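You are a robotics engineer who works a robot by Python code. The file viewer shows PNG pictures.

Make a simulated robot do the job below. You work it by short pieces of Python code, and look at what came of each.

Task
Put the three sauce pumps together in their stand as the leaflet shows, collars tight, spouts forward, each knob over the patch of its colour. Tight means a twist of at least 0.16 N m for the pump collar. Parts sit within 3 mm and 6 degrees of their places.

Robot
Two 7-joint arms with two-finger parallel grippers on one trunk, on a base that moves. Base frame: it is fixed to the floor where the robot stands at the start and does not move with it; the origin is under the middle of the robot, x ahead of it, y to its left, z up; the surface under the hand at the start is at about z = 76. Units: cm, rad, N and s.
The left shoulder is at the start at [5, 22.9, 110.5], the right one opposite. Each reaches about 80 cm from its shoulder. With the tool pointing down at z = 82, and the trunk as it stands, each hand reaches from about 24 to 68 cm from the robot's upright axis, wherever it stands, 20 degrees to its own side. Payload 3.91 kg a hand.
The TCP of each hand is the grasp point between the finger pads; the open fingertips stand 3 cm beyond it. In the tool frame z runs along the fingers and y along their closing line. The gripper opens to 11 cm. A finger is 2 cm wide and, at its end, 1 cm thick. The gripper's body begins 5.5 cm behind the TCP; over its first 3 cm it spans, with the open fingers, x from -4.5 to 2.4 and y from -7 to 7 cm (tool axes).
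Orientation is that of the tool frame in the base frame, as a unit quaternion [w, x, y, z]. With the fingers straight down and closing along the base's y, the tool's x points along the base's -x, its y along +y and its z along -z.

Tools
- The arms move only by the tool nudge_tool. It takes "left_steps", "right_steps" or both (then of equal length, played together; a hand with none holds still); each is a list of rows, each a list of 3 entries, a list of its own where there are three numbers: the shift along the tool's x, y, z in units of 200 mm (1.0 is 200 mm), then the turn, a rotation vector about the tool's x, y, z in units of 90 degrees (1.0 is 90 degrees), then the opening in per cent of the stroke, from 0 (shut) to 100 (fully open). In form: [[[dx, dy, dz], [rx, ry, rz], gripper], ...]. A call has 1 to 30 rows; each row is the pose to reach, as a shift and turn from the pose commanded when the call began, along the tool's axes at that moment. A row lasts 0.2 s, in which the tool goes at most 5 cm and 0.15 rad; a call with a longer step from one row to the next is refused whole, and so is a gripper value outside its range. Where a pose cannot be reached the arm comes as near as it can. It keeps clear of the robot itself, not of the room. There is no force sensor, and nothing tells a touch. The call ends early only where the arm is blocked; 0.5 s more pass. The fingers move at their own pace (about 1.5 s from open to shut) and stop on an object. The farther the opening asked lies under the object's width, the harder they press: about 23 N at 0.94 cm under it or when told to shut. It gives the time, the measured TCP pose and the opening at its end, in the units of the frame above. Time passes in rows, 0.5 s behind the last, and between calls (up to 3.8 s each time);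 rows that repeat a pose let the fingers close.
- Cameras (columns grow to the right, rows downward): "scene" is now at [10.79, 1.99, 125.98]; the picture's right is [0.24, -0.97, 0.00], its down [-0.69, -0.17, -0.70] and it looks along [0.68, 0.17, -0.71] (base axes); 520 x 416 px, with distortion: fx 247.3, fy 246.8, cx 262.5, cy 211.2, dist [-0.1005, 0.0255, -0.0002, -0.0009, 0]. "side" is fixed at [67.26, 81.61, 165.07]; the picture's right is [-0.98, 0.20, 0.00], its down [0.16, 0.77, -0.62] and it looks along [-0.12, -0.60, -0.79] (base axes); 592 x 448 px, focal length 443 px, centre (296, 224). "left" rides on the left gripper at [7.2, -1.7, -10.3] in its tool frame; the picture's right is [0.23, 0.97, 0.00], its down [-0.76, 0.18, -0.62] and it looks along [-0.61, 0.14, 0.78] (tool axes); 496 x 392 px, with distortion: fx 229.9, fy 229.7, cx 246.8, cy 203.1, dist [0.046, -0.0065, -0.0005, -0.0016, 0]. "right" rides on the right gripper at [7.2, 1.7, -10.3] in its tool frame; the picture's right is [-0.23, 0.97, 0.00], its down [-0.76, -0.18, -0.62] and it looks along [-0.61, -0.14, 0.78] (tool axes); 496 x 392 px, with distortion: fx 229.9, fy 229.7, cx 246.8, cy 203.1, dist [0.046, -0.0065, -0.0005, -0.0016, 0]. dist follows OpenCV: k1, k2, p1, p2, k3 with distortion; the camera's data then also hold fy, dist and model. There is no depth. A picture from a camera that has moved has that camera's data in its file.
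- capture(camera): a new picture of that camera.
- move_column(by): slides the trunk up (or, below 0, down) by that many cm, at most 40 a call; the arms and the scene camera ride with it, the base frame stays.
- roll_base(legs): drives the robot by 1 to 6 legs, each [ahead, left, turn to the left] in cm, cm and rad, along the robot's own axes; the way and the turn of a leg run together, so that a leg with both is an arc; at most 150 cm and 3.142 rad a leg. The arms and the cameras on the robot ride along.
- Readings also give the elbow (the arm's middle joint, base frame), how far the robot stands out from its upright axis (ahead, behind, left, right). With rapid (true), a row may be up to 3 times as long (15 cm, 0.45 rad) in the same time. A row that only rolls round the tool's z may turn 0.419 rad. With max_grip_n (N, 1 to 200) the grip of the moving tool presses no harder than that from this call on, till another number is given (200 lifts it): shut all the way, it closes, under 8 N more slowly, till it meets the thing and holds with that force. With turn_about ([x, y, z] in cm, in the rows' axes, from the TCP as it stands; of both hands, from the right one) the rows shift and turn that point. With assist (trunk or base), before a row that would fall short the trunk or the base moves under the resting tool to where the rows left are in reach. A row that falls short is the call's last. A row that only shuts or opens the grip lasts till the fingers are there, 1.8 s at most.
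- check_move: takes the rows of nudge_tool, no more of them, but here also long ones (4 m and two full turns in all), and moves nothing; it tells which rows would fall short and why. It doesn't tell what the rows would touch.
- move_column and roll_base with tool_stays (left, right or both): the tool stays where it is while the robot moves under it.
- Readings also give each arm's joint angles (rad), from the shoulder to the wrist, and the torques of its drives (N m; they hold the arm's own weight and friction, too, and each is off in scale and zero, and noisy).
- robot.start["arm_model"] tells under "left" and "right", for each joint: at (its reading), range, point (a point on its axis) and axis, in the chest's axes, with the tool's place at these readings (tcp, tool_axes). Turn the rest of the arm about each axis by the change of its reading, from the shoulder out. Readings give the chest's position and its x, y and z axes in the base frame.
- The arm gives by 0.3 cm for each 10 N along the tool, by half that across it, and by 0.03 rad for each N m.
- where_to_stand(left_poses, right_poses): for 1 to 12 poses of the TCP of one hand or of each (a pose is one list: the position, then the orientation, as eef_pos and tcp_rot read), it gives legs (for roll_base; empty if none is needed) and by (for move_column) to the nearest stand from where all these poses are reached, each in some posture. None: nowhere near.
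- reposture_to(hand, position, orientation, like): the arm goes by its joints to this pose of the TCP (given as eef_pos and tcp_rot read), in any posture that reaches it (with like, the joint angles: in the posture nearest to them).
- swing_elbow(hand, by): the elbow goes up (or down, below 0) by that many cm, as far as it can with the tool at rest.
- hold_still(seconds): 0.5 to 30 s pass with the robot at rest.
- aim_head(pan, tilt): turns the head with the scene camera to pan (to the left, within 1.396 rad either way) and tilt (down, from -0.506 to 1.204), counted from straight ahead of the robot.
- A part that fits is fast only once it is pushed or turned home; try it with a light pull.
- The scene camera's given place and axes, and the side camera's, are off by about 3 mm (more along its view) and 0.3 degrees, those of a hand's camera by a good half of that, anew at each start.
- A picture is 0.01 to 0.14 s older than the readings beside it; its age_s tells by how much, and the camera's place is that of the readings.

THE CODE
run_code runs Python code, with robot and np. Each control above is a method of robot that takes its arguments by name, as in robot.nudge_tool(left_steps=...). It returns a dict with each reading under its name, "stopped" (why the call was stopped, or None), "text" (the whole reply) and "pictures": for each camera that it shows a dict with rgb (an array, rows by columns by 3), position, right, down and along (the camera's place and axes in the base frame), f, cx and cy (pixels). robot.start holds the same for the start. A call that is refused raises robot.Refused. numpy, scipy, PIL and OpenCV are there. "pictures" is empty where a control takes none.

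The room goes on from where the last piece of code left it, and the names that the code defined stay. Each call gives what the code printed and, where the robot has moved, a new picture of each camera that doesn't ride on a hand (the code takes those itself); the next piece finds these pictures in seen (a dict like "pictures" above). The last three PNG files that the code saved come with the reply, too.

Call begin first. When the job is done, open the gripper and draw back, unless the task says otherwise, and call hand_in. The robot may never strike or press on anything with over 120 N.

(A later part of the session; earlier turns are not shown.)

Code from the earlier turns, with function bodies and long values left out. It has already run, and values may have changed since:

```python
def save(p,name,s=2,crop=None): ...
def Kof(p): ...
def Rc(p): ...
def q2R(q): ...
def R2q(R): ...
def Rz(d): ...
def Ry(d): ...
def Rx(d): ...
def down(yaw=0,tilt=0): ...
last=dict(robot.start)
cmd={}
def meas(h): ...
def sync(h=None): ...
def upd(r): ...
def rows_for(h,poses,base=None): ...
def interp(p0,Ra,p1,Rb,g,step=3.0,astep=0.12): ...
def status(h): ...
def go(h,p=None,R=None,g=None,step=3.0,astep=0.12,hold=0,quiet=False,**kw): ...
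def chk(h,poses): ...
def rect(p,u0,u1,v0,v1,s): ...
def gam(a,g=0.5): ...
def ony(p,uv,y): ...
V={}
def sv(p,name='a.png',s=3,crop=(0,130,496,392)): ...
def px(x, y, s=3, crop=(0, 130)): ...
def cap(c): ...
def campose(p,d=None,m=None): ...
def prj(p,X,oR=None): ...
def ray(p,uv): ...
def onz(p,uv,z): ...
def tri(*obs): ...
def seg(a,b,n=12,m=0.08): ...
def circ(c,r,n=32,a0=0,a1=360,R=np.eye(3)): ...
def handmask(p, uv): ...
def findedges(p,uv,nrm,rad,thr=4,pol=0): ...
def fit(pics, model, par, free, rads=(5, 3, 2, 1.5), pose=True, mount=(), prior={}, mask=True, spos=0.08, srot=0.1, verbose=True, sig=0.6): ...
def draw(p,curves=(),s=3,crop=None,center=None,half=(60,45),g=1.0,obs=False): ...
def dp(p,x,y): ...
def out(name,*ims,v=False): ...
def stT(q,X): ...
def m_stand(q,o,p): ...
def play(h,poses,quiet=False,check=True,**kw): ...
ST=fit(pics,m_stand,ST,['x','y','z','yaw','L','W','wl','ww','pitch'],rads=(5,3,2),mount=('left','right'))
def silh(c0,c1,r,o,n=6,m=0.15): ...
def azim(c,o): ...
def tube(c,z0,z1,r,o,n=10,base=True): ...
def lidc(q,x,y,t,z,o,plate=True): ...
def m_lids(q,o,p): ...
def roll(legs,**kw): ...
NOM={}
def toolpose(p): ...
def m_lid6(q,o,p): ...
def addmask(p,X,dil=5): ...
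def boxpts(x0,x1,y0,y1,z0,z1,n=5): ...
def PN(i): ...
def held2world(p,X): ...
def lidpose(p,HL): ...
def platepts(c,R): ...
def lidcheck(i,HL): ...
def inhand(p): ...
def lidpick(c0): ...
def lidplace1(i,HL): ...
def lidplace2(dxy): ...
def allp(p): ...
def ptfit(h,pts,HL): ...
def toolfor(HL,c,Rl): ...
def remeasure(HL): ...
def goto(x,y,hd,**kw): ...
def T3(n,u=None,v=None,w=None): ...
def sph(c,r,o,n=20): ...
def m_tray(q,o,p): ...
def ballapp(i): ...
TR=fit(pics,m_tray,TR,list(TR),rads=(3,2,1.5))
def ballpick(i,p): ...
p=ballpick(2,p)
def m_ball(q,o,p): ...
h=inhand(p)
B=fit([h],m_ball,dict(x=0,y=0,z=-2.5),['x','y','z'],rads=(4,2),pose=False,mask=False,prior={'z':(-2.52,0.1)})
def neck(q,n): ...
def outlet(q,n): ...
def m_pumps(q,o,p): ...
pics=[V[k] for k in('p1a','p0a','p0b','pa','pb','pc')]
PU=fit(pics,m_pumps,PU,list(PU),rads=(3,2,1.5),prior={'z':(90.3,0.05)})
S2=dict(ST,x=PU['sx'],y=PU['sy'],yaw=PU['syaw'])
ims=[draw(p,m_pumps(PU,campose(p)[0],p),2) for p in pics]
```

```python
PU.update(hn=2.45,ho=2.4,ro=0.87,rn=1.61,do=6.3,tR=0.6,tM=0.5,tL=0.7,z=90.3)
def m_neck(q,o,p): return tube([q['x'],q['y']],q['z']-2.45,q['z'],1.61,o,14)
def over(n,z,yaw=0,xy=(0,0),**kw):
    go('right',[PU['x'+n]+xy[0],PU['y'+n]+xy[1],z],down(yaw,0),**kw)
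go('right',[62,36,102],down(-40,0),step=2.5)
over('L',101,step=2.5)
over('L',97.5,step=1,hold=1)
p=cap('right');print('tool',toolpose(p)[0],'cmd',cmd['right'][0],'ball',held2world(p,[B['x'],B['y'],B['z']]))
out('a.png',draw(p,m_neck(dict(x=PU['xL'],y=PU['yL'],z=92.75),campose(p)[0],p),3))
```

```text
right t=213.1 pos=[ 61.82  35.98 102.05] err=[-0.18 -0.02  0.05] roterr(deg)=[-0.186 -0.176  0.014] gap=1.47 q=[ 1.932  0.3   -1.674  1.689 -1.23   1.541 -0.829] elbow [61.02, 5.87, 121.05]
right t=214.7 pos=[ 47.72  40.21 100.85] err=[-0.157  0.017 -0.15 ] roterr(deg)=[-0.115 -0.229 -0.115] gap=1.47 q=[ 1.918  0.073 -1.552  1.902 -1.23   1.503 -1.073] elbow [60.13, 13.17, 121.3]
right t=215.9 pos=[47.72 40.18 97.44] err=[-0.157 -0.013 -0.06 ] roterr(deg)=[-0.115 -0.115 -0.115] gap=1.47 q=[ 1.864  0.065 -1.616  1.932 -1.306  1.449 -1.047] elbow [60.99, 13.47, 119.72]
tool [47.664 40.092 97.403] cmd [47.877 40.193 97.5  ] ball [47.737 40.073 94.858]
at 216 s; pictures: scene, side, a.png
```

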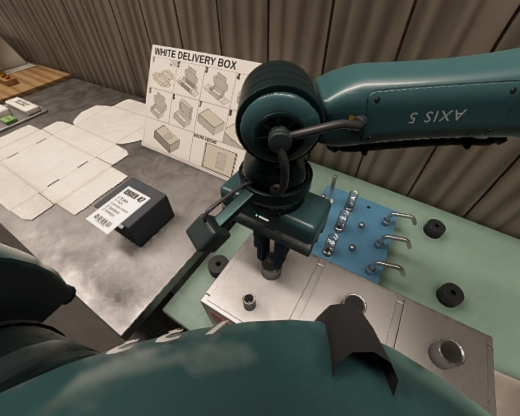

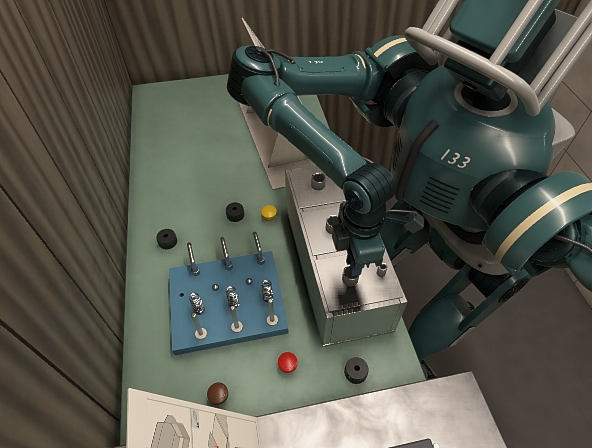

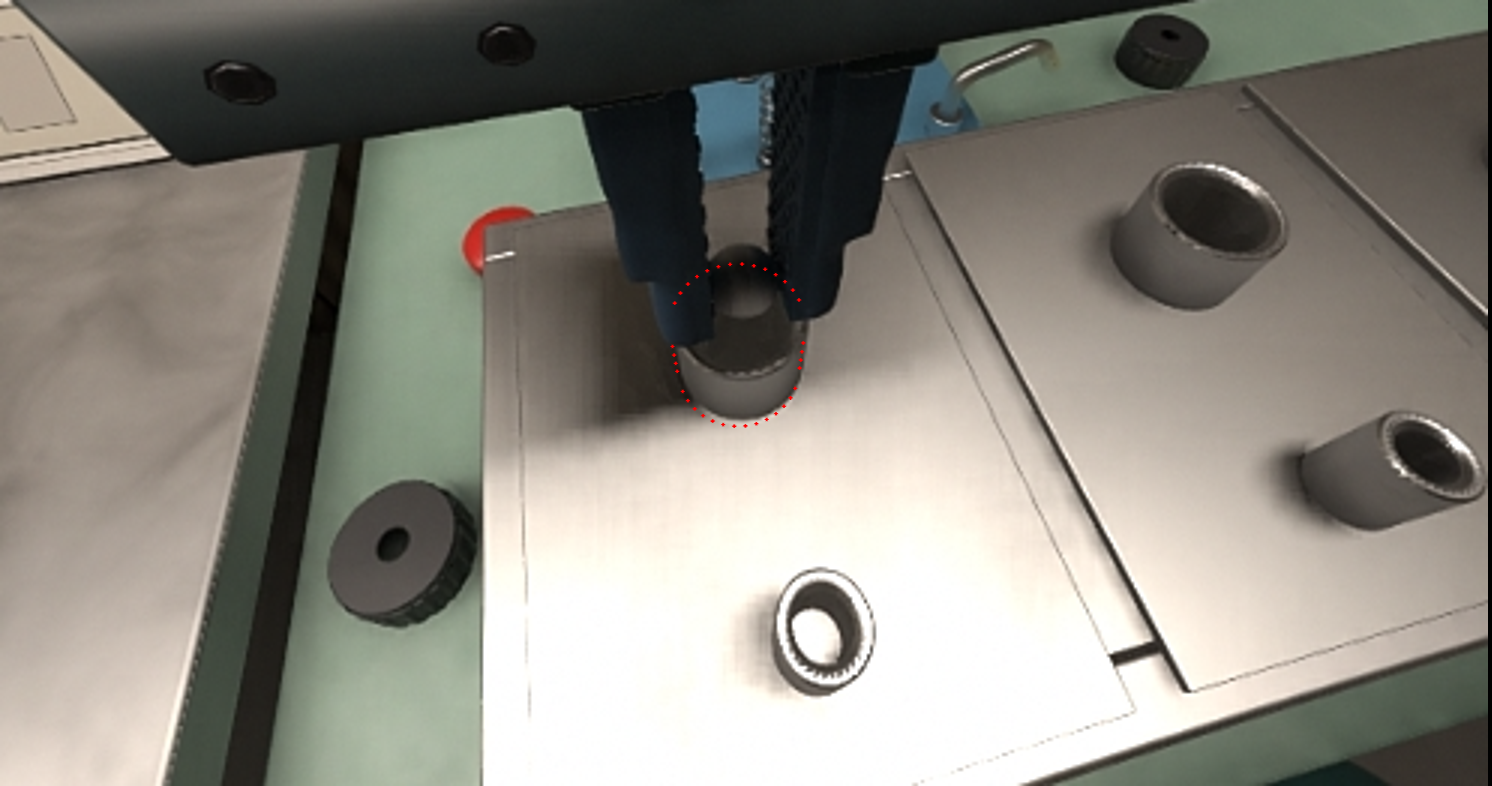

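```python
def m_pump1(q,o,p):
    c=np.array([q['x'],q['y']]);ou=c+(Rz(q['t'])@[-6.3,0,0])[:2]
    az=azim(c,o);cs=silh([*c,q['z']],[*c,q['z']+2.45],1.61,o,4,0.2)+[circ([*c,q['z']],1.61,14,az-65,az+65)]
    if p.get('rim',True): cs.append(circ([*c,q['z']+2.45],1.61,12,az+110,az+250))
    return cs+tube(ou,q['z'],q['z']+2.4,0.87,o,10)
def seepump(p,n,rim=True,rads=(4,2.5,1.5),verbose=True):
    p['rim']=rim
    return fit([p],m_pump1,dict(x=PU['x'+n],y=PU['y'+n],z=90.3,t=PU['t'+n]),['x','y','z','t'],rads=rads,pose=False,prior={'z':(90.3,0.06),'t':(PU['t'+n],1)},verbose=verbose)
def balldrop(n,p,B):
    q=seepump(p,n,rim=False)
    b=held2world(p,[B['x'],B['y'],B['z']]);d=np.array([q['x'],q['y']])-b[:2];dz=(q['z']+2.45+3.25)-toolpose(p)[0][2]
    print('correction',d,dz);assert np.abs(d).max()<0.6
    go('right',cmd['right'][0]+[*d,dz],step=0.5,hold=1)
    p1=cap('right')
    go('right',g=24,hold=5)
    p2=cap('right')
    go('right',cmd['right'][0]+[0,0,6],g=33,step=1.5)
    out('a.png',draw(p,m_pump1(q,campose(p)[0],p),3,crop=(170,170,330,380)),draw(p1,[],3,crop=(170,170,330,380),g=0.6),draw(p2,[],3,crop=(170,170,330,380),g=0.6))
balldrop('L',p,B)
```

```text
x=47.955(0.009) y=40.065(0.019) z=90.343(0.045) t=0.305(0.202)
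   right 44 med|e|=0.21 [0. 0. 0. 0. 0. 0.]
correction [ 0.217 -0.008] -1.3601043390044083
right t=216.9 pos=[47.89 40.17 96.13] err=[-0.204 -0.015 -0.01 ] roterr(deg)=[-0.115 -0.115 -0.229] gap=1.47 q=[ 1.841  0.065 -1.642  1.936 -1.337  1.429 -1.047] elbow [60.93, 13.64, 119.01]
right t=218.5 pos=[47.89 40.18 96.11] err=[-0.204 -0.005 -0.03 ] roterr(deg)=[ 0.    -0.115  0.   ] gap=2.69 q=[ 1.841  0.065 -1.642  1.936 -1.337  1.429 -1.052] elbow [60.72, 13.44, 118.44]
right t=219.7 pos=[ 48.07  40.23 102.1 ] err=[-0.024  0.045 -0.04 ] roterr(deg)=[ 0.    -0.115  0.   ] gap=3.55 q=[ 1.932  0.077 -1.534  1.887 -1.208  1.522 -1.091] elbow [60.3, 13.22, 121.95]
at 220 s; pictures: scene, side, a.png
```

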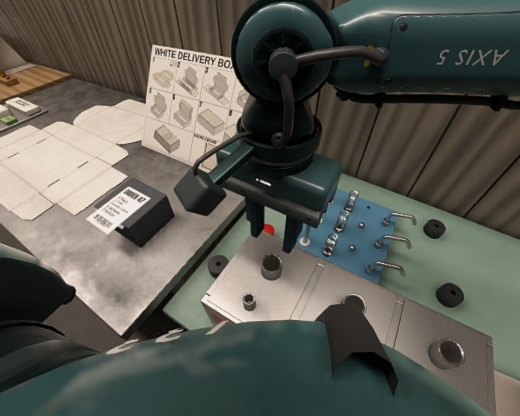

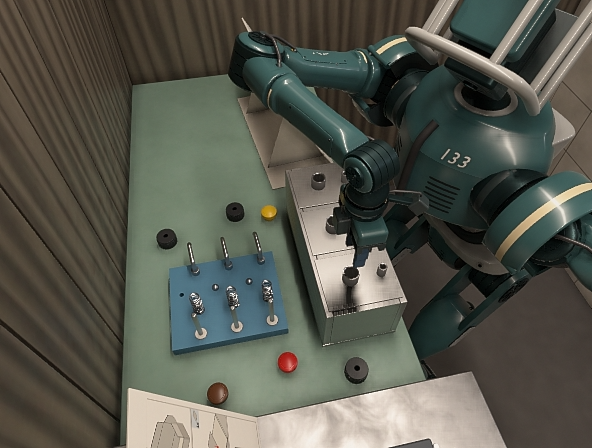

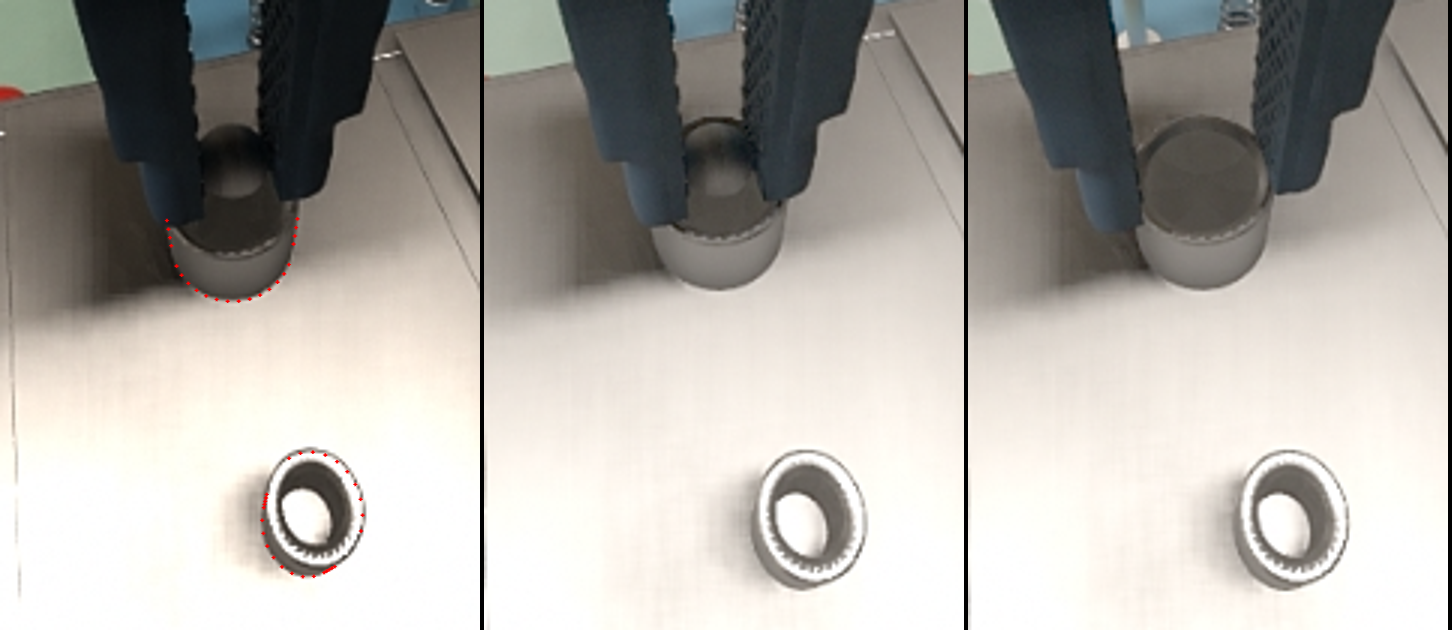

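```python
def ballget(i):
    go('right',[TR['bx%d'%i],TR['by%d'%i],101],down(-90,0),quiet=True)
    p=ballapp(i)
    q=fit([p],m_tray,TR,[],rads=(3,2,1.5))
    p=ballpick(i,p)
    assert 1.3<last['right_finger_gap']<1.7
    h=inhand(p);B=fit([h],m_ball,dict(x=0,y=0,z=-2.5),['x','y','z'],rads=(4,2),pose=False,mask=False,prior={'z':(-2.52,0.1)})
    out('b.png',draw(h,m_ball(B,campose(h)[0],h),3,crop=(130,160,370,300)))
    go('right',cmd['right'][0]*[1,1,0]+[0,0,101],step=2,quiet=True)
    return B
B=ballget(1)
over('M',101,yaw=0,step=2.5)
over('M',97.5,step=1,hold=1,xy=(0.2,0))
p=cap('right');q=seepump(p,'M',rim=False)
out('a.png',draw(p,m_pump1(q,campose(p)[0],p),3))
```

```text
right t=224.2 pos=[74.6  29.77 93.06] err=[-0.114 -0.069  0.06 ] roterr(deg)=[ 0.081  0.081 -0.081] gap=3.55 q=[ 1.789  0.408 -1.873  1.419 -1.333  1.396 -0.367] elbow [62.19, 2.66, 116.95]
right t=225.9 pos=[74.73 29.87 84.99] err=[ 0.016  0.031 -0.01 ] roterr(deg)=[ 0.081  0.081 -0.081] gap=3.55 q=[ 1.651  0.384 -1.925  1.386 -1.429  1.269 -0.358] elbow [62.9, 3.55, 112.74]

   right 66 med|e|=0.12 [-0.08  -0.028 -0.084  0.011  0.01   0.018]
right t=227.6 pos=[74.77 29.78 81.49] err=[-0.096 -0.074 -0.224] roterr(deg)=[ 0.081  0.081 -0.   ] gap=3.55 q=[ 1.588  0.367 -1.944  1.349 -1.466  1.218 -0.367] elbow [63.12, 4.19, 111.03]
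right t=229.9 pos=[74.8  29.78 81.5 ] err=[-0.066 -0.074 -0.214] roterr(deg)=[ 0.081  0.081 -0.   ] gap=1.49 q=[ 1.588  0.367 -1.944  1.349 -1.466  1.218 -0.367] elbow [63.12, 4.19, 111.03]
right t=231.1 pos=[74.67 29.72 84.66] err=[-0.196 -0.134 -0.054] roterr(deg)=[ 0.081  0.081 -0.081] gap=1.49 q=[ 1.676  0.379 -1.958  1.384 -1.4    1.25  -0.367] elbow [62.9, 3.7, 112.66]
x=0.049(0.052) y=-0.020(0.023) z=-2.545(0.090)
   right 19 med|e|=0.29 [0. 0. 0. 0. 0. 0.]
right t=236.6 pos=[ 47.97  27.41 100.94] err=[-0.042  0.092 -0.06 ] roterr(deg)=[-0.344  0.115 -0.   ] gap=1.49 q=[ 1.958  0.487 -1.546  2.313 -1.175  1.496 -1.082] elbow [60.65, 0.18, 121.43]
right t=237.8 pos=[48.08 27.39 97.31] err=[-0.132  0.072 -0.19 ] roterr(deg)=[-0.229 -0.115 -0.115] gap=1.49 q=[ 1.906  0.478 -1.632  2.349 -1.292  1.436 -1.054] elbow [60.97, 0.1, 119.99]
x=48.083(0.009) y=27.141(0.017) z=90.354(0.045) t=0.471(0.183)
   right 47 med|e|=0.22 [0. 0. 0. 0. 0. 0.]
at 238 s; pictures: scene, side, b.png, a.png
```

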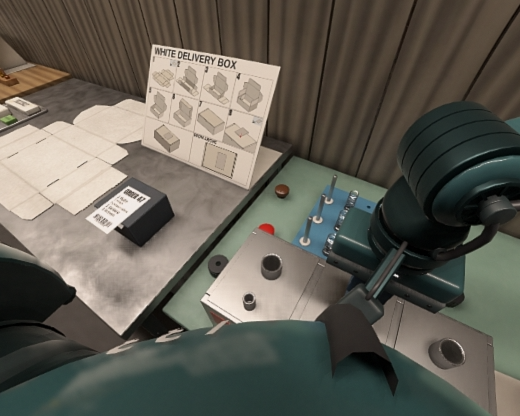

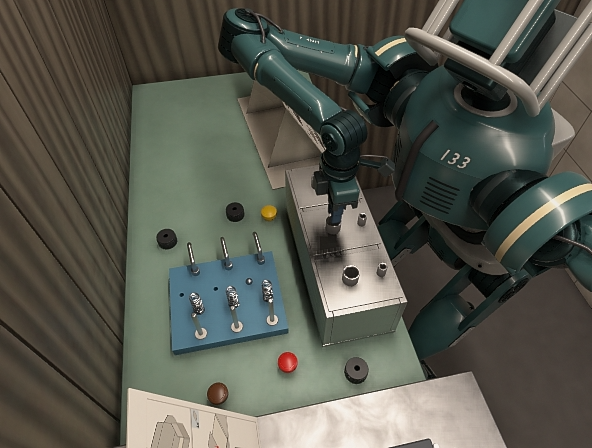

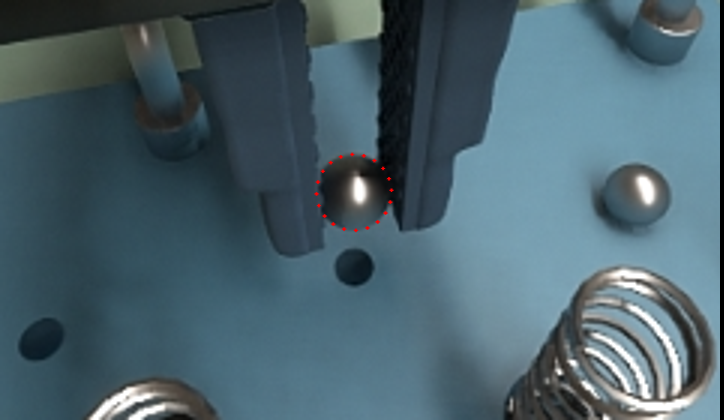

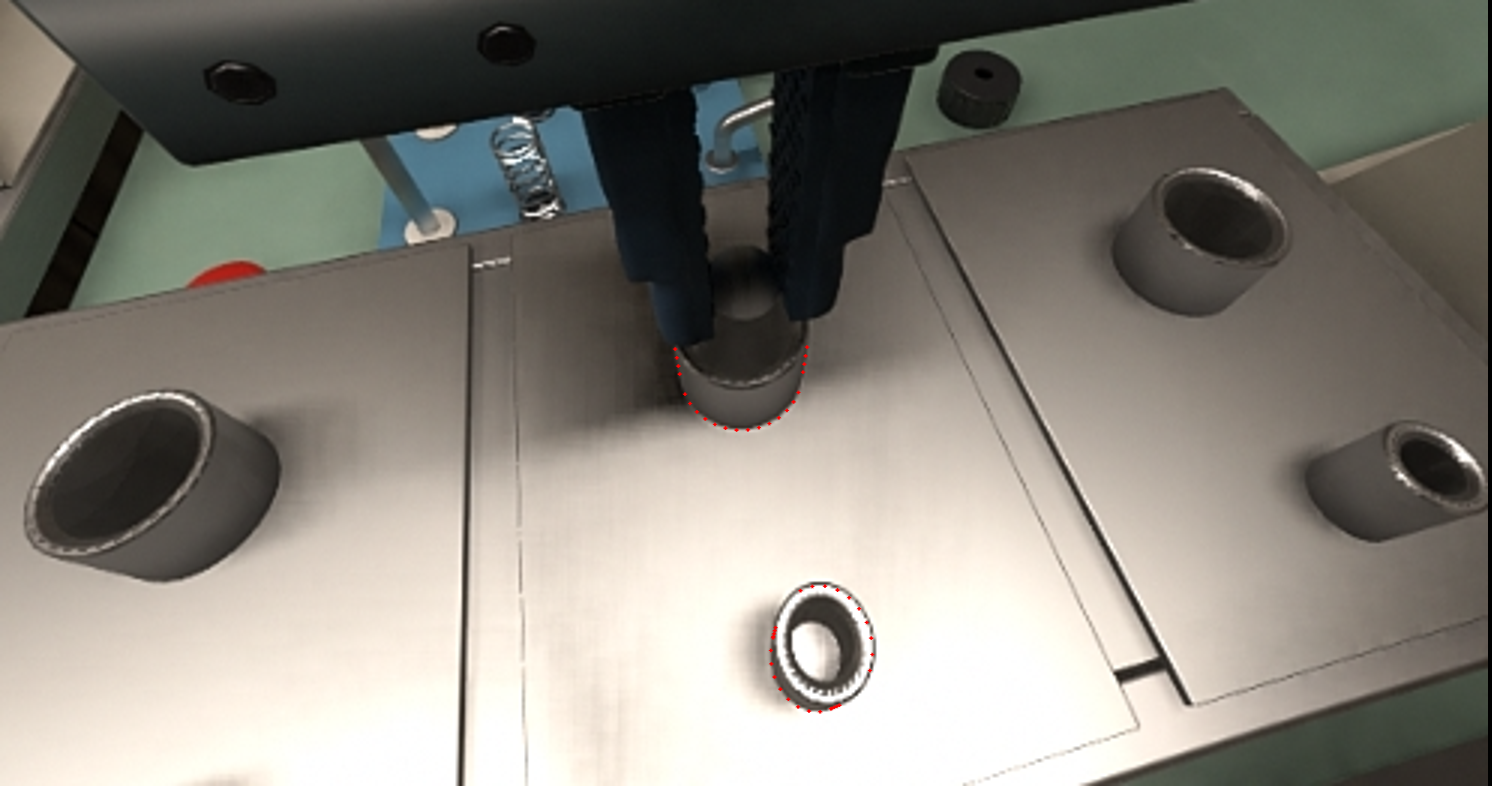

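```python
balldrop('M',p,B)
B=ballget(0)
go('right',[62,30,104],down(-10,0),quiet=True)
def stanceB(): 
    x0,y0,h0=last['robot x, y, heading']
    if abs(h0)>0.03: roll([[0,0,float(-h0)]])
    goto(21,19,0)
stanceB()
print(status('right'))
over('R',102,yaw=0,step=2.5)
over('R',97.5,step=1,hold=1)
p=cap('right');q=seepump(p,'R',rim=False)
out('c.png',draw(p,m_pump1(q,campose(p)[0],p),3))
```

```text
x=48.083(0.009) y=27.141(0.017) z=90.354(0.045) t=0.471(0.183)
   right 47 med|e|=0.22 [0. 0. 0. 0. 0. 0.]
correction [0.026 0.077] -1.3264758728854673
right t=238.8 pos=[48.14 27.43 96.08] err=[-0.099  0.035 -0.094] roterr(deg)=[-0.229 -0.115 -0.115] gap=1.49 q=[ 1.88   0.469 -1.66   2.353 -1.337  1.421 -1.042] elbow [61.3, 0.94, 119.06]
right t=240.4 pos=[48.14 27.43 96.08] err=[-0.099  0.035 -0.094] roterr(deg)=[-0.229 -0.115 -0.115] gap=2.69 q=[ 1.88   0.469 -1.66   2.353 -1.337  1.421 -1.042] elbow [61.3, 0.94, 119.06]
right t=241.6 pos=[ 48.16  27.51 102.11] err=[-0.079  0.115 -0.064] roterr(deg)=[-0.229 -0.115 -0.115] gap=3.59 q=[ 1.984  0.49  -1.529  2.297 -1.141  1.51  -1.096] elbow [60.12, -0.23, 122.36]
right t=246.1 pos=[67.18 29.8  92.93] err=[-0.036 -0.028 -0.07 ] roterr(deg)=[0.081 0.243 0.324] gap=3.59 q=[ 1.861  0.464 -1.902  1.731 -1.337  1.34  -0.133] elbow [61.66, 0.97, 118.37]
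right t=247.9 pos=[67.12 29.93 85.  ] err=[-0.096  0.102  0.   ] roterr(deg)=[0.081 0.243 0.324] gap=3.59 q=[ 1.735  0.429 -2.002  1.709 -1.461  1.196 -0.106] elbow [62.35, 2.28, 115.06]

   right 40 med|e|=0.14 [ 0.1   -0.092 -0.033 -0.037 -0.024 -0.005]
right t=249.6 pos=[67.36 29.74 81.66] err=[-0.054 -0.153 -0.127] roterr(deg)=[0.081 0.243 0.324] gap=3.59 q=[ 1.672  0.41  -2.028  1.672 -1.511  1.148 -0.105] elbow [62.64, 2.63, 112.93]
right t=251.9 pos=[67.38 29.75 81.66] err=[-0.034 -0.143 -0.127] roterr(deg)=[-0.     0.162 -0.162] gap=1.47 q=[ 1.672  0.41  -2.028  1.672 -1.511  1.148 -0.096] elbow [62.64, 2.63, 112.93]
right t=252.9 pos=[67.26 29.85 84.84] err=[-0.154 -0.043  0.053] roterr(deg)=[-0.     0.162 -0.162] gap=1.47 q=[ 1.723  0.429 -1.993  1.702 -1.468  1.201 -0.101] elbow [62.43, 2.23, 114.46]
x=-0.010(0.054) y=-0.024(0.023) z=-2.547(0.093)
   right 19 med|e|=0.36 [0. 0. 0. 0. 0. 0.]
base [21.74, 27.16, 0.004] stopped None stands out [44.7, 29.5, 62.1, 41.4]
base [20.78, 18.8, 0.012] stopped None stands out [44.7, 29.5, 62.1, 41.4]
right t=260.8 pos=[ 60.62  12.29 103.89] err=[0. 0. 0.] roterr(deg)=[0. 0. 0.] gap=1.47 q=[ 1.955  0.49  -1.628  1.836 -1.213  1.604 -1.381]
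right t=262.5 pos=[ 48.19  14.41 101.99] err=[-0.026 -0.098 -0.01 ] roterr(deg)=[-0.    -0.115  0.229] gap=1.47 q=[ 1.955  0.449 -1.532  2.224 -1.171  1.522 -1.365] elbow [52.66, -15.47, 121.68]
right t=263.9 pos=[48.23 14.57 97.48] err=[ 0.014  0.062 -0.02 ] roterr(deg)=[ 0.    -0.115  0.229] gap=1.47 q=[ 1.873  0.435 -1.616  2.264 -1.306  1.461 -1.328] elbow [53.64, -14.47, 119.36]
x=48.223(0.009) y=14.573(0.031) z=90.364(0.052) t=0.589(0.302)
   right 42 med|e|=0.48 [0. 0. 0. 0. 0. 0.]
at 264 s; pictures: scene, side, a.png, b.png, c.png
```

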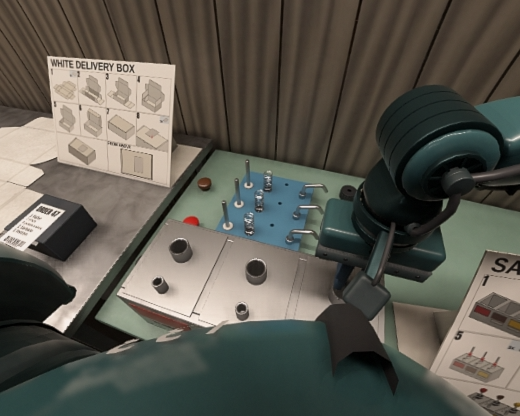

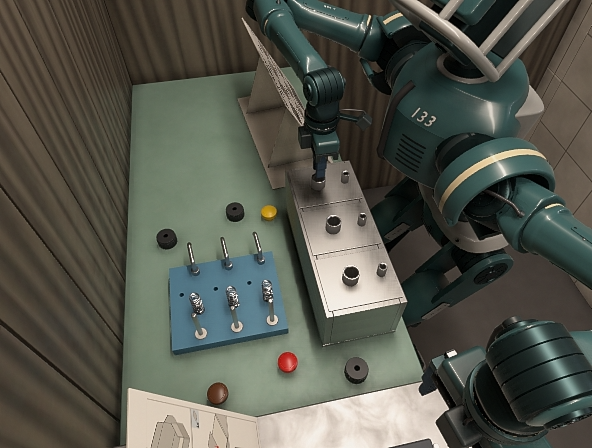

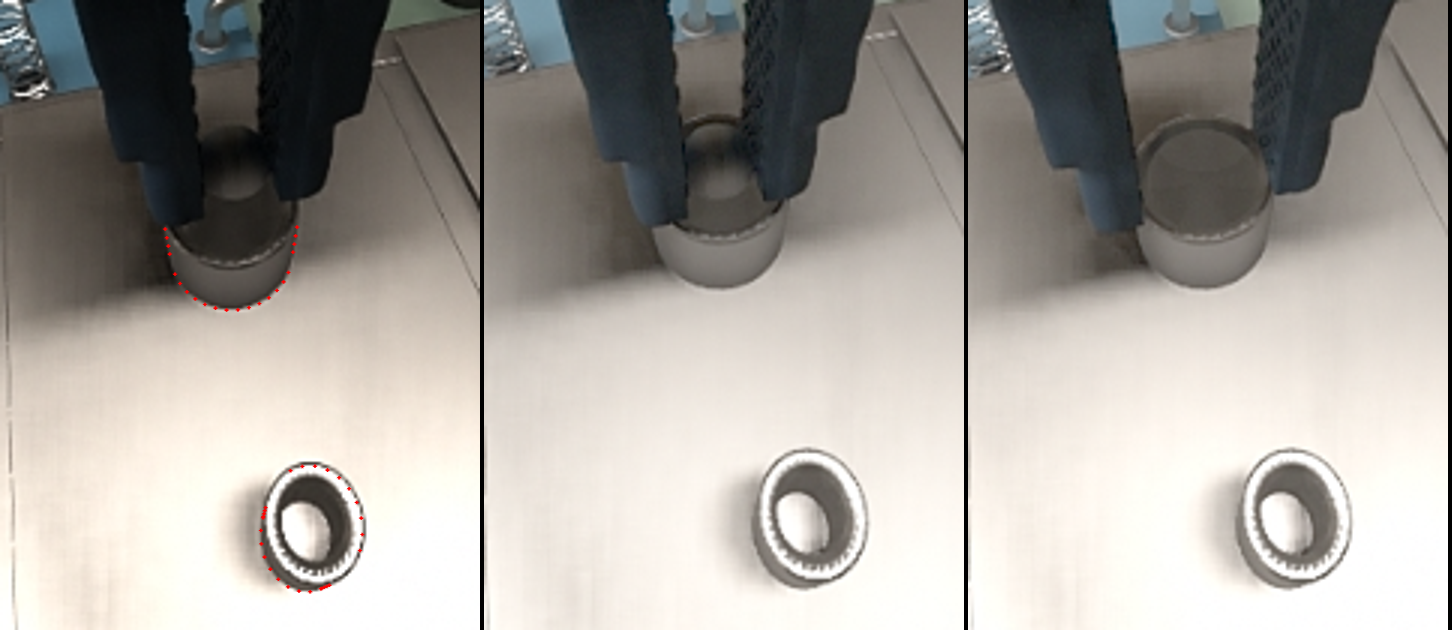

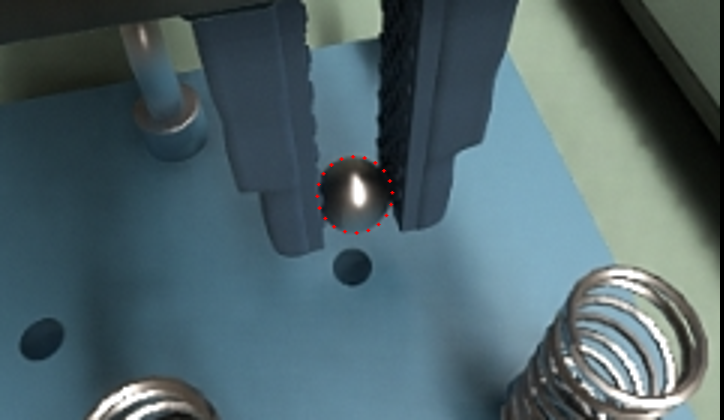

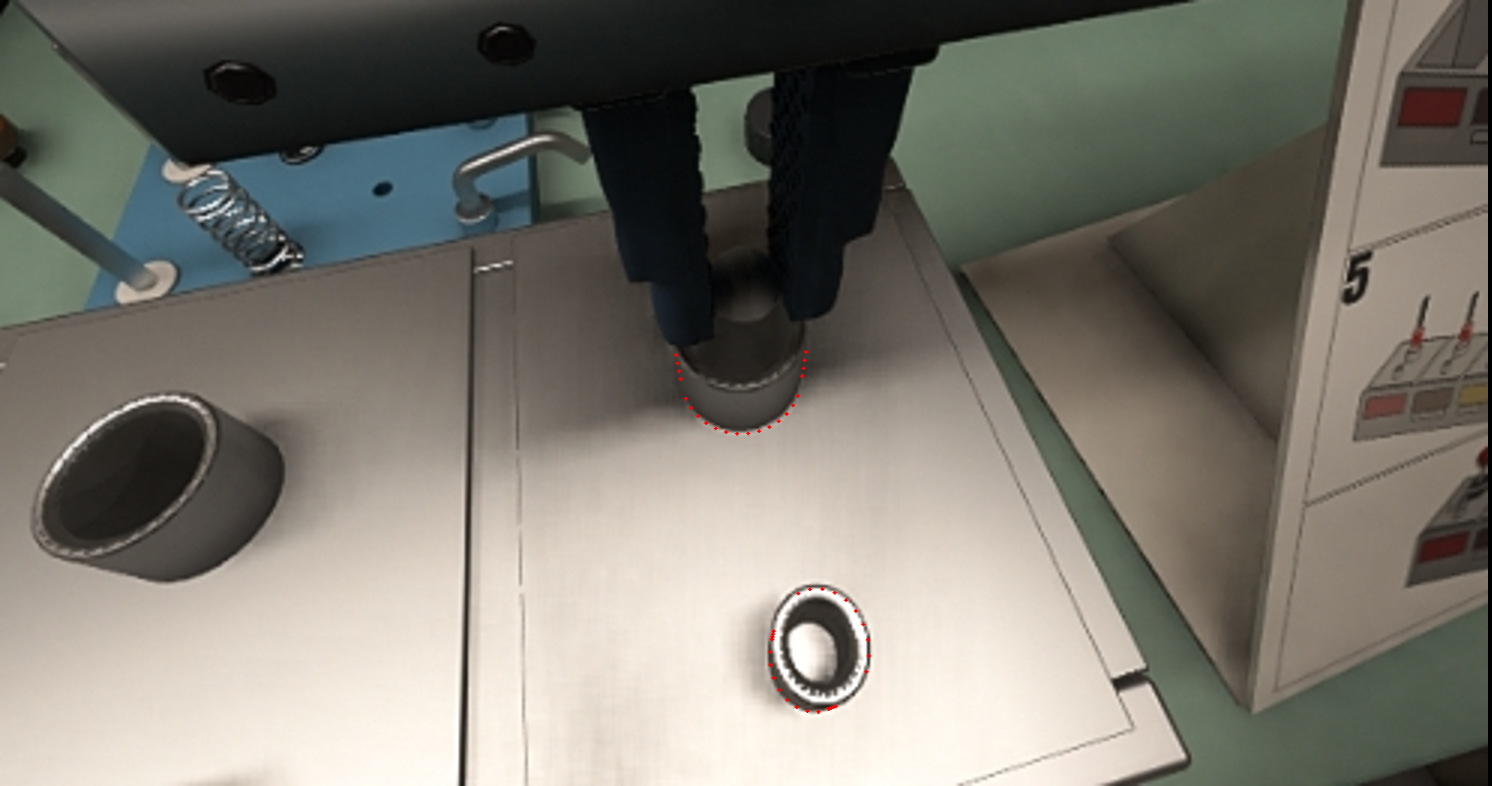

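```python
balldrop('R',p,B)
def bore(n,zc=108.5,yaw=0):
    R=down(yaw,-12);t=np.array([PU['x'+n],PU['y'+n],zc])-R@NOM['right'][0]
    go('right',t,R,step=2.5,hold=1,quiet=True)
    p=cap('right');return p
ps=[bore(n) for n in 'RML']
out('b.png',*[draw(p,[],6,center=neck(PU,n),half=(38,38),g=0.55) for p,n in zip(ps,'RML')])
print(status('right'))
```

```text
x=48.223(0.009) y=14.573(0.031) z=90.364(0.052) t=0.589(0.302)
   right 42 med|e|=0.48 [0. 0. 0. 0. 0. 0.]
correction [0.083 0.099] -1.6208756517369665
right t=265.0 pos=[48.4  14.62 96.02] err=[0.101 0.012 0.141] roterr(deg)=[ 0.    -0.115  0.229] gap=1.47 q=[ 1.857  0.429 -1.66   2.271 -1.351  1.429 -1.323] elbow [54.05, -14.58, 118.95]
right t=266.6 pos=[48.37 14.63 96.03] err=[0.071 0.022 0.151] roterr(deg)=[ 0.    -0.115  0.229] gap=2.62 q=[ 1.857  0.426 -1.658  2.271 -1.351  1.429 -1.321] elbow [54.05, -14.58, 118.95]
right t=267.8 pos=[ 48.35  14.51 101.92] err=[ 0.051 -0.098  0.041] roterr(deg)=[ 0.    -0.115  0.229] gap=3.65 q=[ 1.948  0.442 -1.527  2.218 -1.178  1.529 -1.361] elbow [52.58, -15.02, 121.2]
right t=272.2 pos=[52.8  38.42 96.99] err=[ 0.022 -0.073  0.062] roterr(deg)=[0.024 0.06  0.228] gap=3.65 q=[ 1.77  -0.337 -1.607  1.199 -1.148  1.55  -1.613]
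at 272 s; pictures: scene, side, a.png, b.png
```

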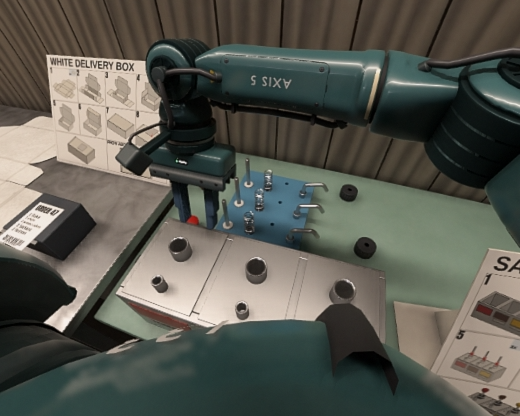

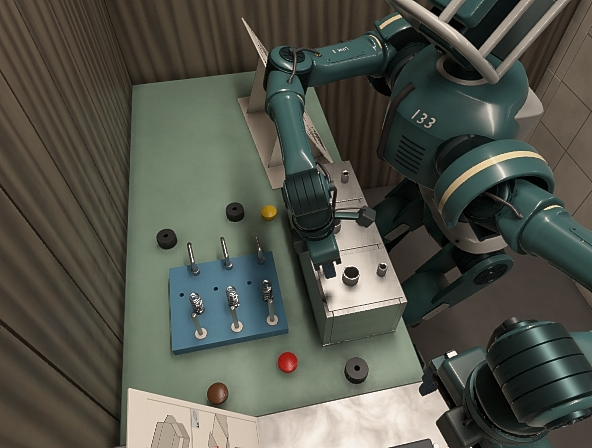

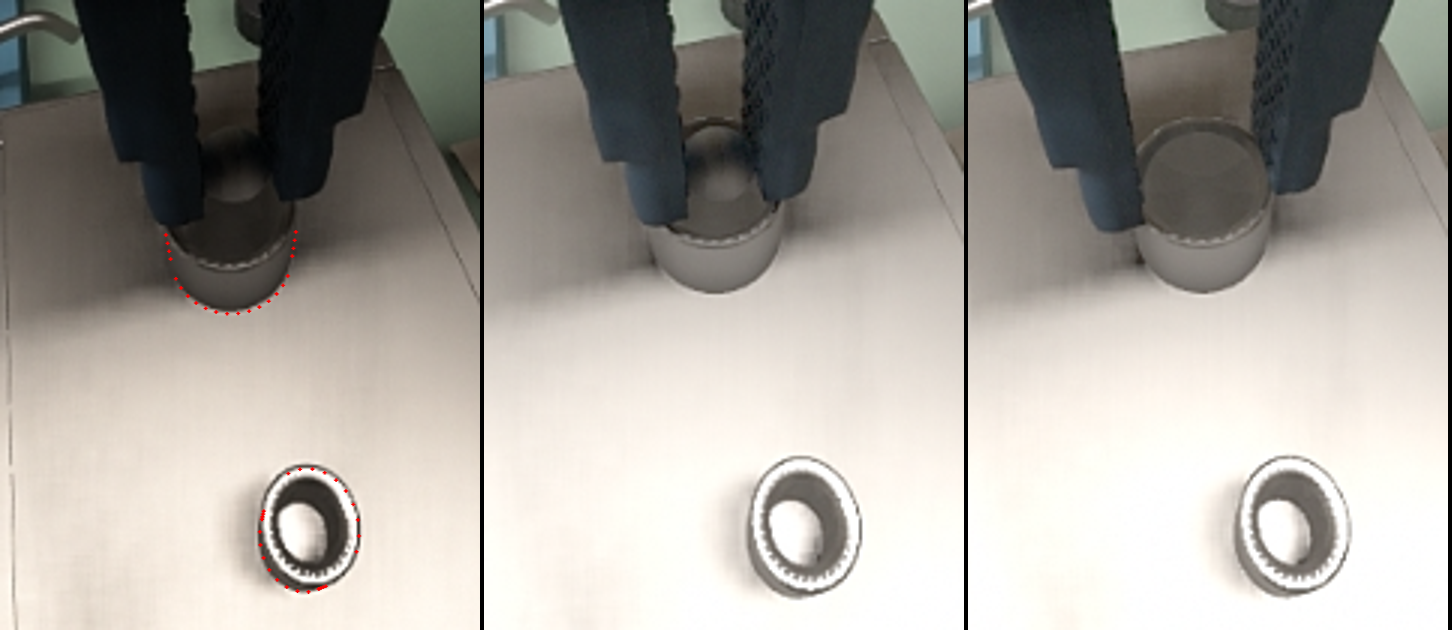

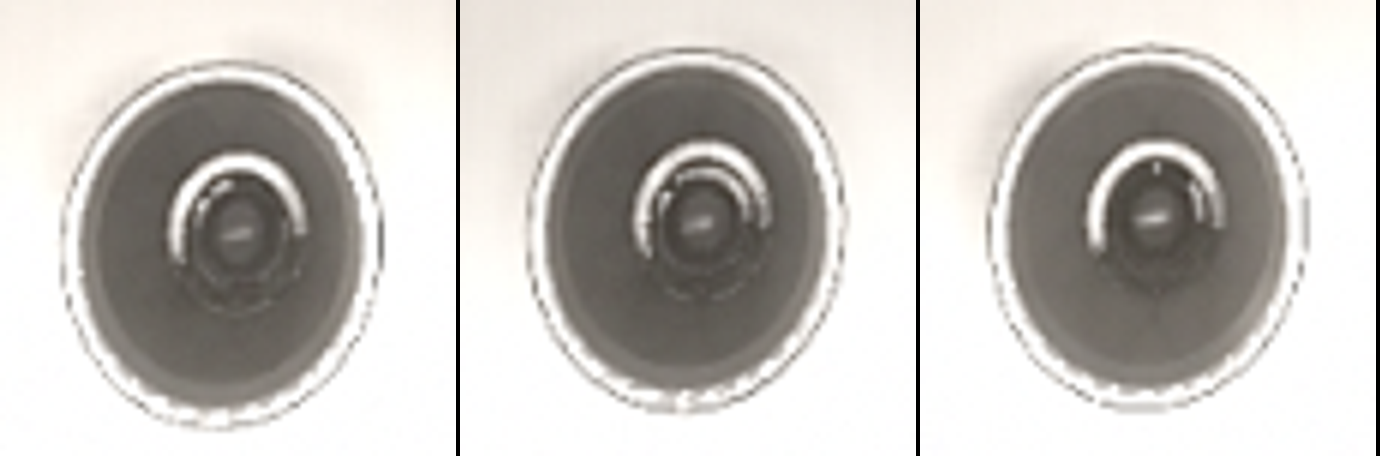

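```python
SP=[np.array([63.66+7.52*i,34.35+0.015*i]) for i in range(3)]
def sprc(c,z0,z1,o,r=1.08): return silh([*c,z0],[*c,z1],r,o,8,0.05)+[circ([*c,z1],r,20)]
go('right',[58,36,101],down(-30,0),g=40,quiet=True)
go('right',[*SP[0],96],down(-90,0))
go('right',[*SP[0],88.5],step=1.5,hold=1)
p=cap('right');V['t5']=p
fit([p],m_tray,TR,[],rads=(3,2,1.5))
print('tool',toolpose(p)[0],'cmd',cmd['right'][0])
out('a.png',draw(p,sum([sprc(c,78.57,84.0,campose(p)[0]) for c in SP],[]),4,crop=(60,150,340,392)))
```

```text
right t=276.1 pos=[63.93 34.29 95.9 ] err=[ 0.27 -0.06 -0.1 ] roterr(deg)=[ 0.    -0.    -0.162] gap=4.34 q=[ 1.874 -0.257 -1.834  1.108 -1.148  1.408 -0.271] elbow [54.2, 5.9, 118.98]
right t=277.5 pos=[63.79 34.35 88.55] err=[0.13 0.   0.05] roterr(deg)=[0.162 0.162 0.081] gap=4.34 q=[ 1.747 -0.278 -1.925  1.115 -1.229  1.293 -0.253] elbow [54.78, 6.5, 115.23]

   right 81 med|e|=0.19 [-0.039 -0.055 -0.017 -0.02  -0.021 -0.013]
tool [63.68  34.278 88.522] cmd [63.66 34.35 88.5 ]
at 278 s; pictures: scene, side, a.png
```

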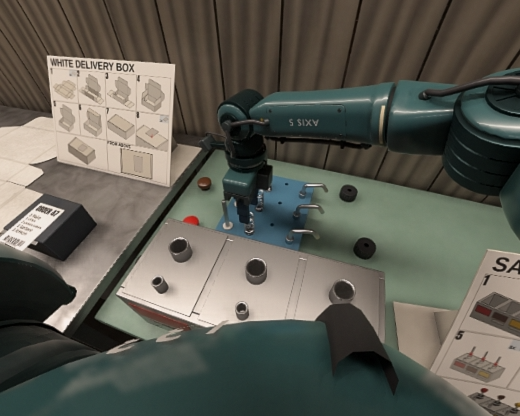

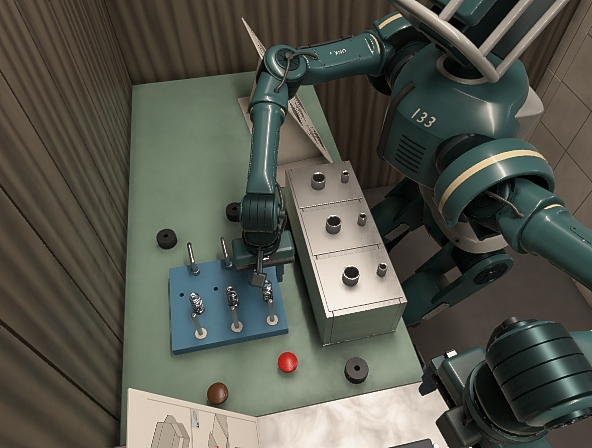

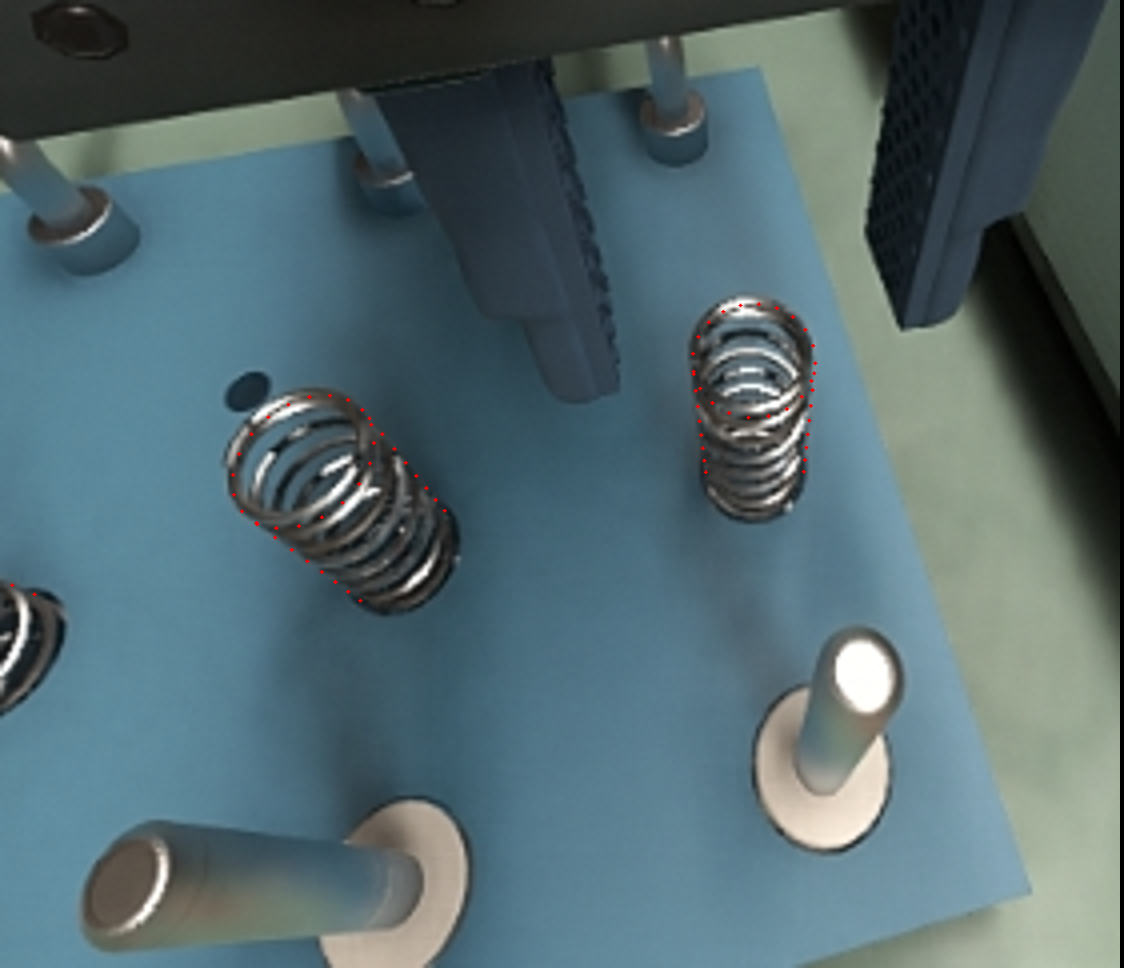

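```python
def sprpick(i,p):
    off=toolpose(p)[0]-cmd['right'][0]
    t=np.array([*SP[i],85.3])-off
    go('right',t,step=0.8,hold=1,quiet=True)
    go('right',g=0,max_grip_n=10,quiet=True);go('right',hold=2)
    go('right',t+[0,0,3],step=0.6,quiet=True)
    go('right',t+[0,0,18],step=2,hold=1)
    return cap('right')
p=sprpick(0,p);h=inhand(p)
out('a.png',draw(h,sprc([0,0],-8,-1.2,campose(h)[0],1.1)+[circ([0,0,-8],1.1,20)],7,crop=(190,180,310,300)),draw(cap('scene'),[],7,center=cmd['right'][0]-[0,0,4],half=(50,60)))
```

```text
right t=281.5 pos=[63.8  34.59 85.27] err=[ 0.16   0.168 -0.008] roterr(deg)=[0.081 0.081 0.162] gap=2.14 q=[ 1.686 -0.293 -1.965  1.096 -1.264  1.248 -0.25 ] elbow [54.73, 7.21, 113.43]
right t=284.9 pos=[ 63.74  34.44 103.2 ] err=[ 0.1    0.018 -0.078] roterr(deg)=[0.081 0.081 0.162] gap=2.14 q=[ 1.983 -0.265 -1.745  1.035 -1.086  1.543 -0.309] elbow [52.86, 6.4, 122.18]
at 285 s; pictures: scene, side, a.png
```

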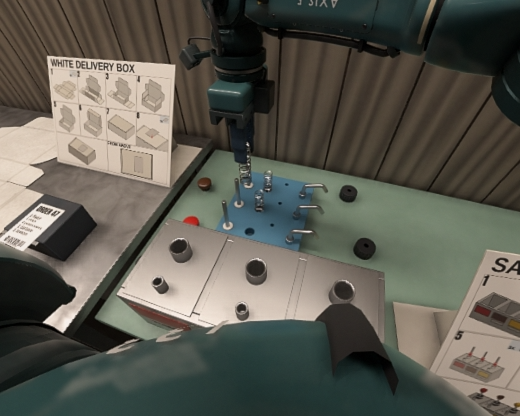

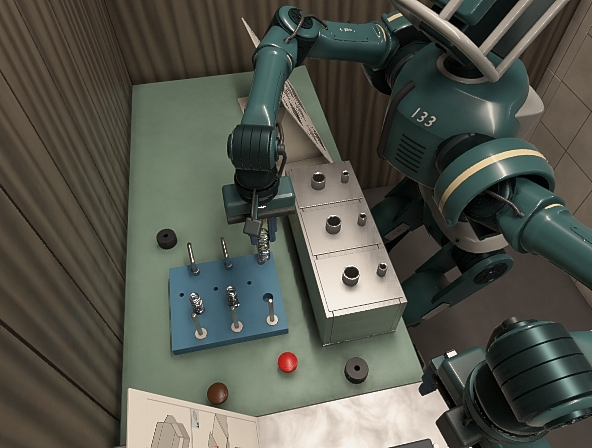

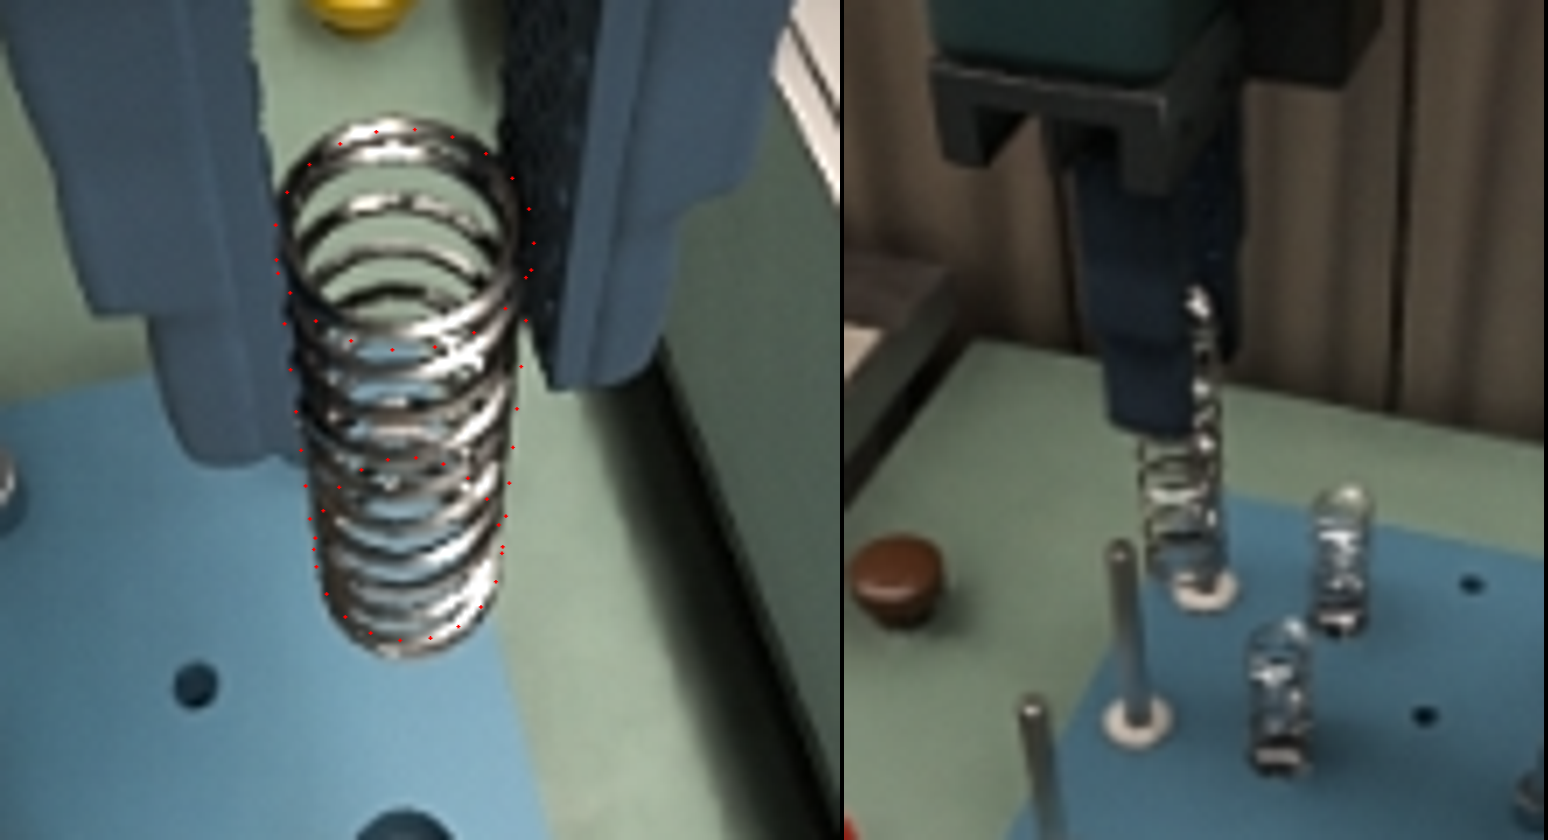

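```python
go('right',[58,22,105],down(-40,0),step=2.5,quiet=True)
over('R',105,yaw=0,step=2.5,quiet=True)
over('R',102.3,step=1,hold=1)
p=cap('right');q=seepump(p,'R',rim=False)
b=held2world(p,[0.03,0,-8.6]);print('bottom',b,'d',np.array([q['x'],q['y']])-b[:2])
out('a.png',draw(p,m_pump1(q,campose(p)[0],p)+[held2world(p,circ([0.03,0,-8.6],1.1,20))],5,crop=(190,180,320,380),g=0.7),draw(cap('scene'),[],7,center=cmd['right'][0]-[0,0,6],half=(50,60),g=0.7))
```

```text
right t=289.5 pos=[ 48.39  14.41 102.23] err=[ 0.174 -0.098 -0.07 ] roterr(deg)=[0. 0. 0.] gap=2.14 q=[ 1.939  0.447 -1.503  2.218 -1.171  1.548 -1.356] elbow [52.82, -15.29, 121.02]
x=48.313(0.010) y=14.559(0.021) z=90.351(0.055) t=0.702(0.234)
   right 48 med|e|=0.21 [0. 0. 0. 0. 0. 0.]
bottom [48.318 14.431 93.707] d [-0.005  0.128]
at 290 s; pictures: scene, side, a.png
```

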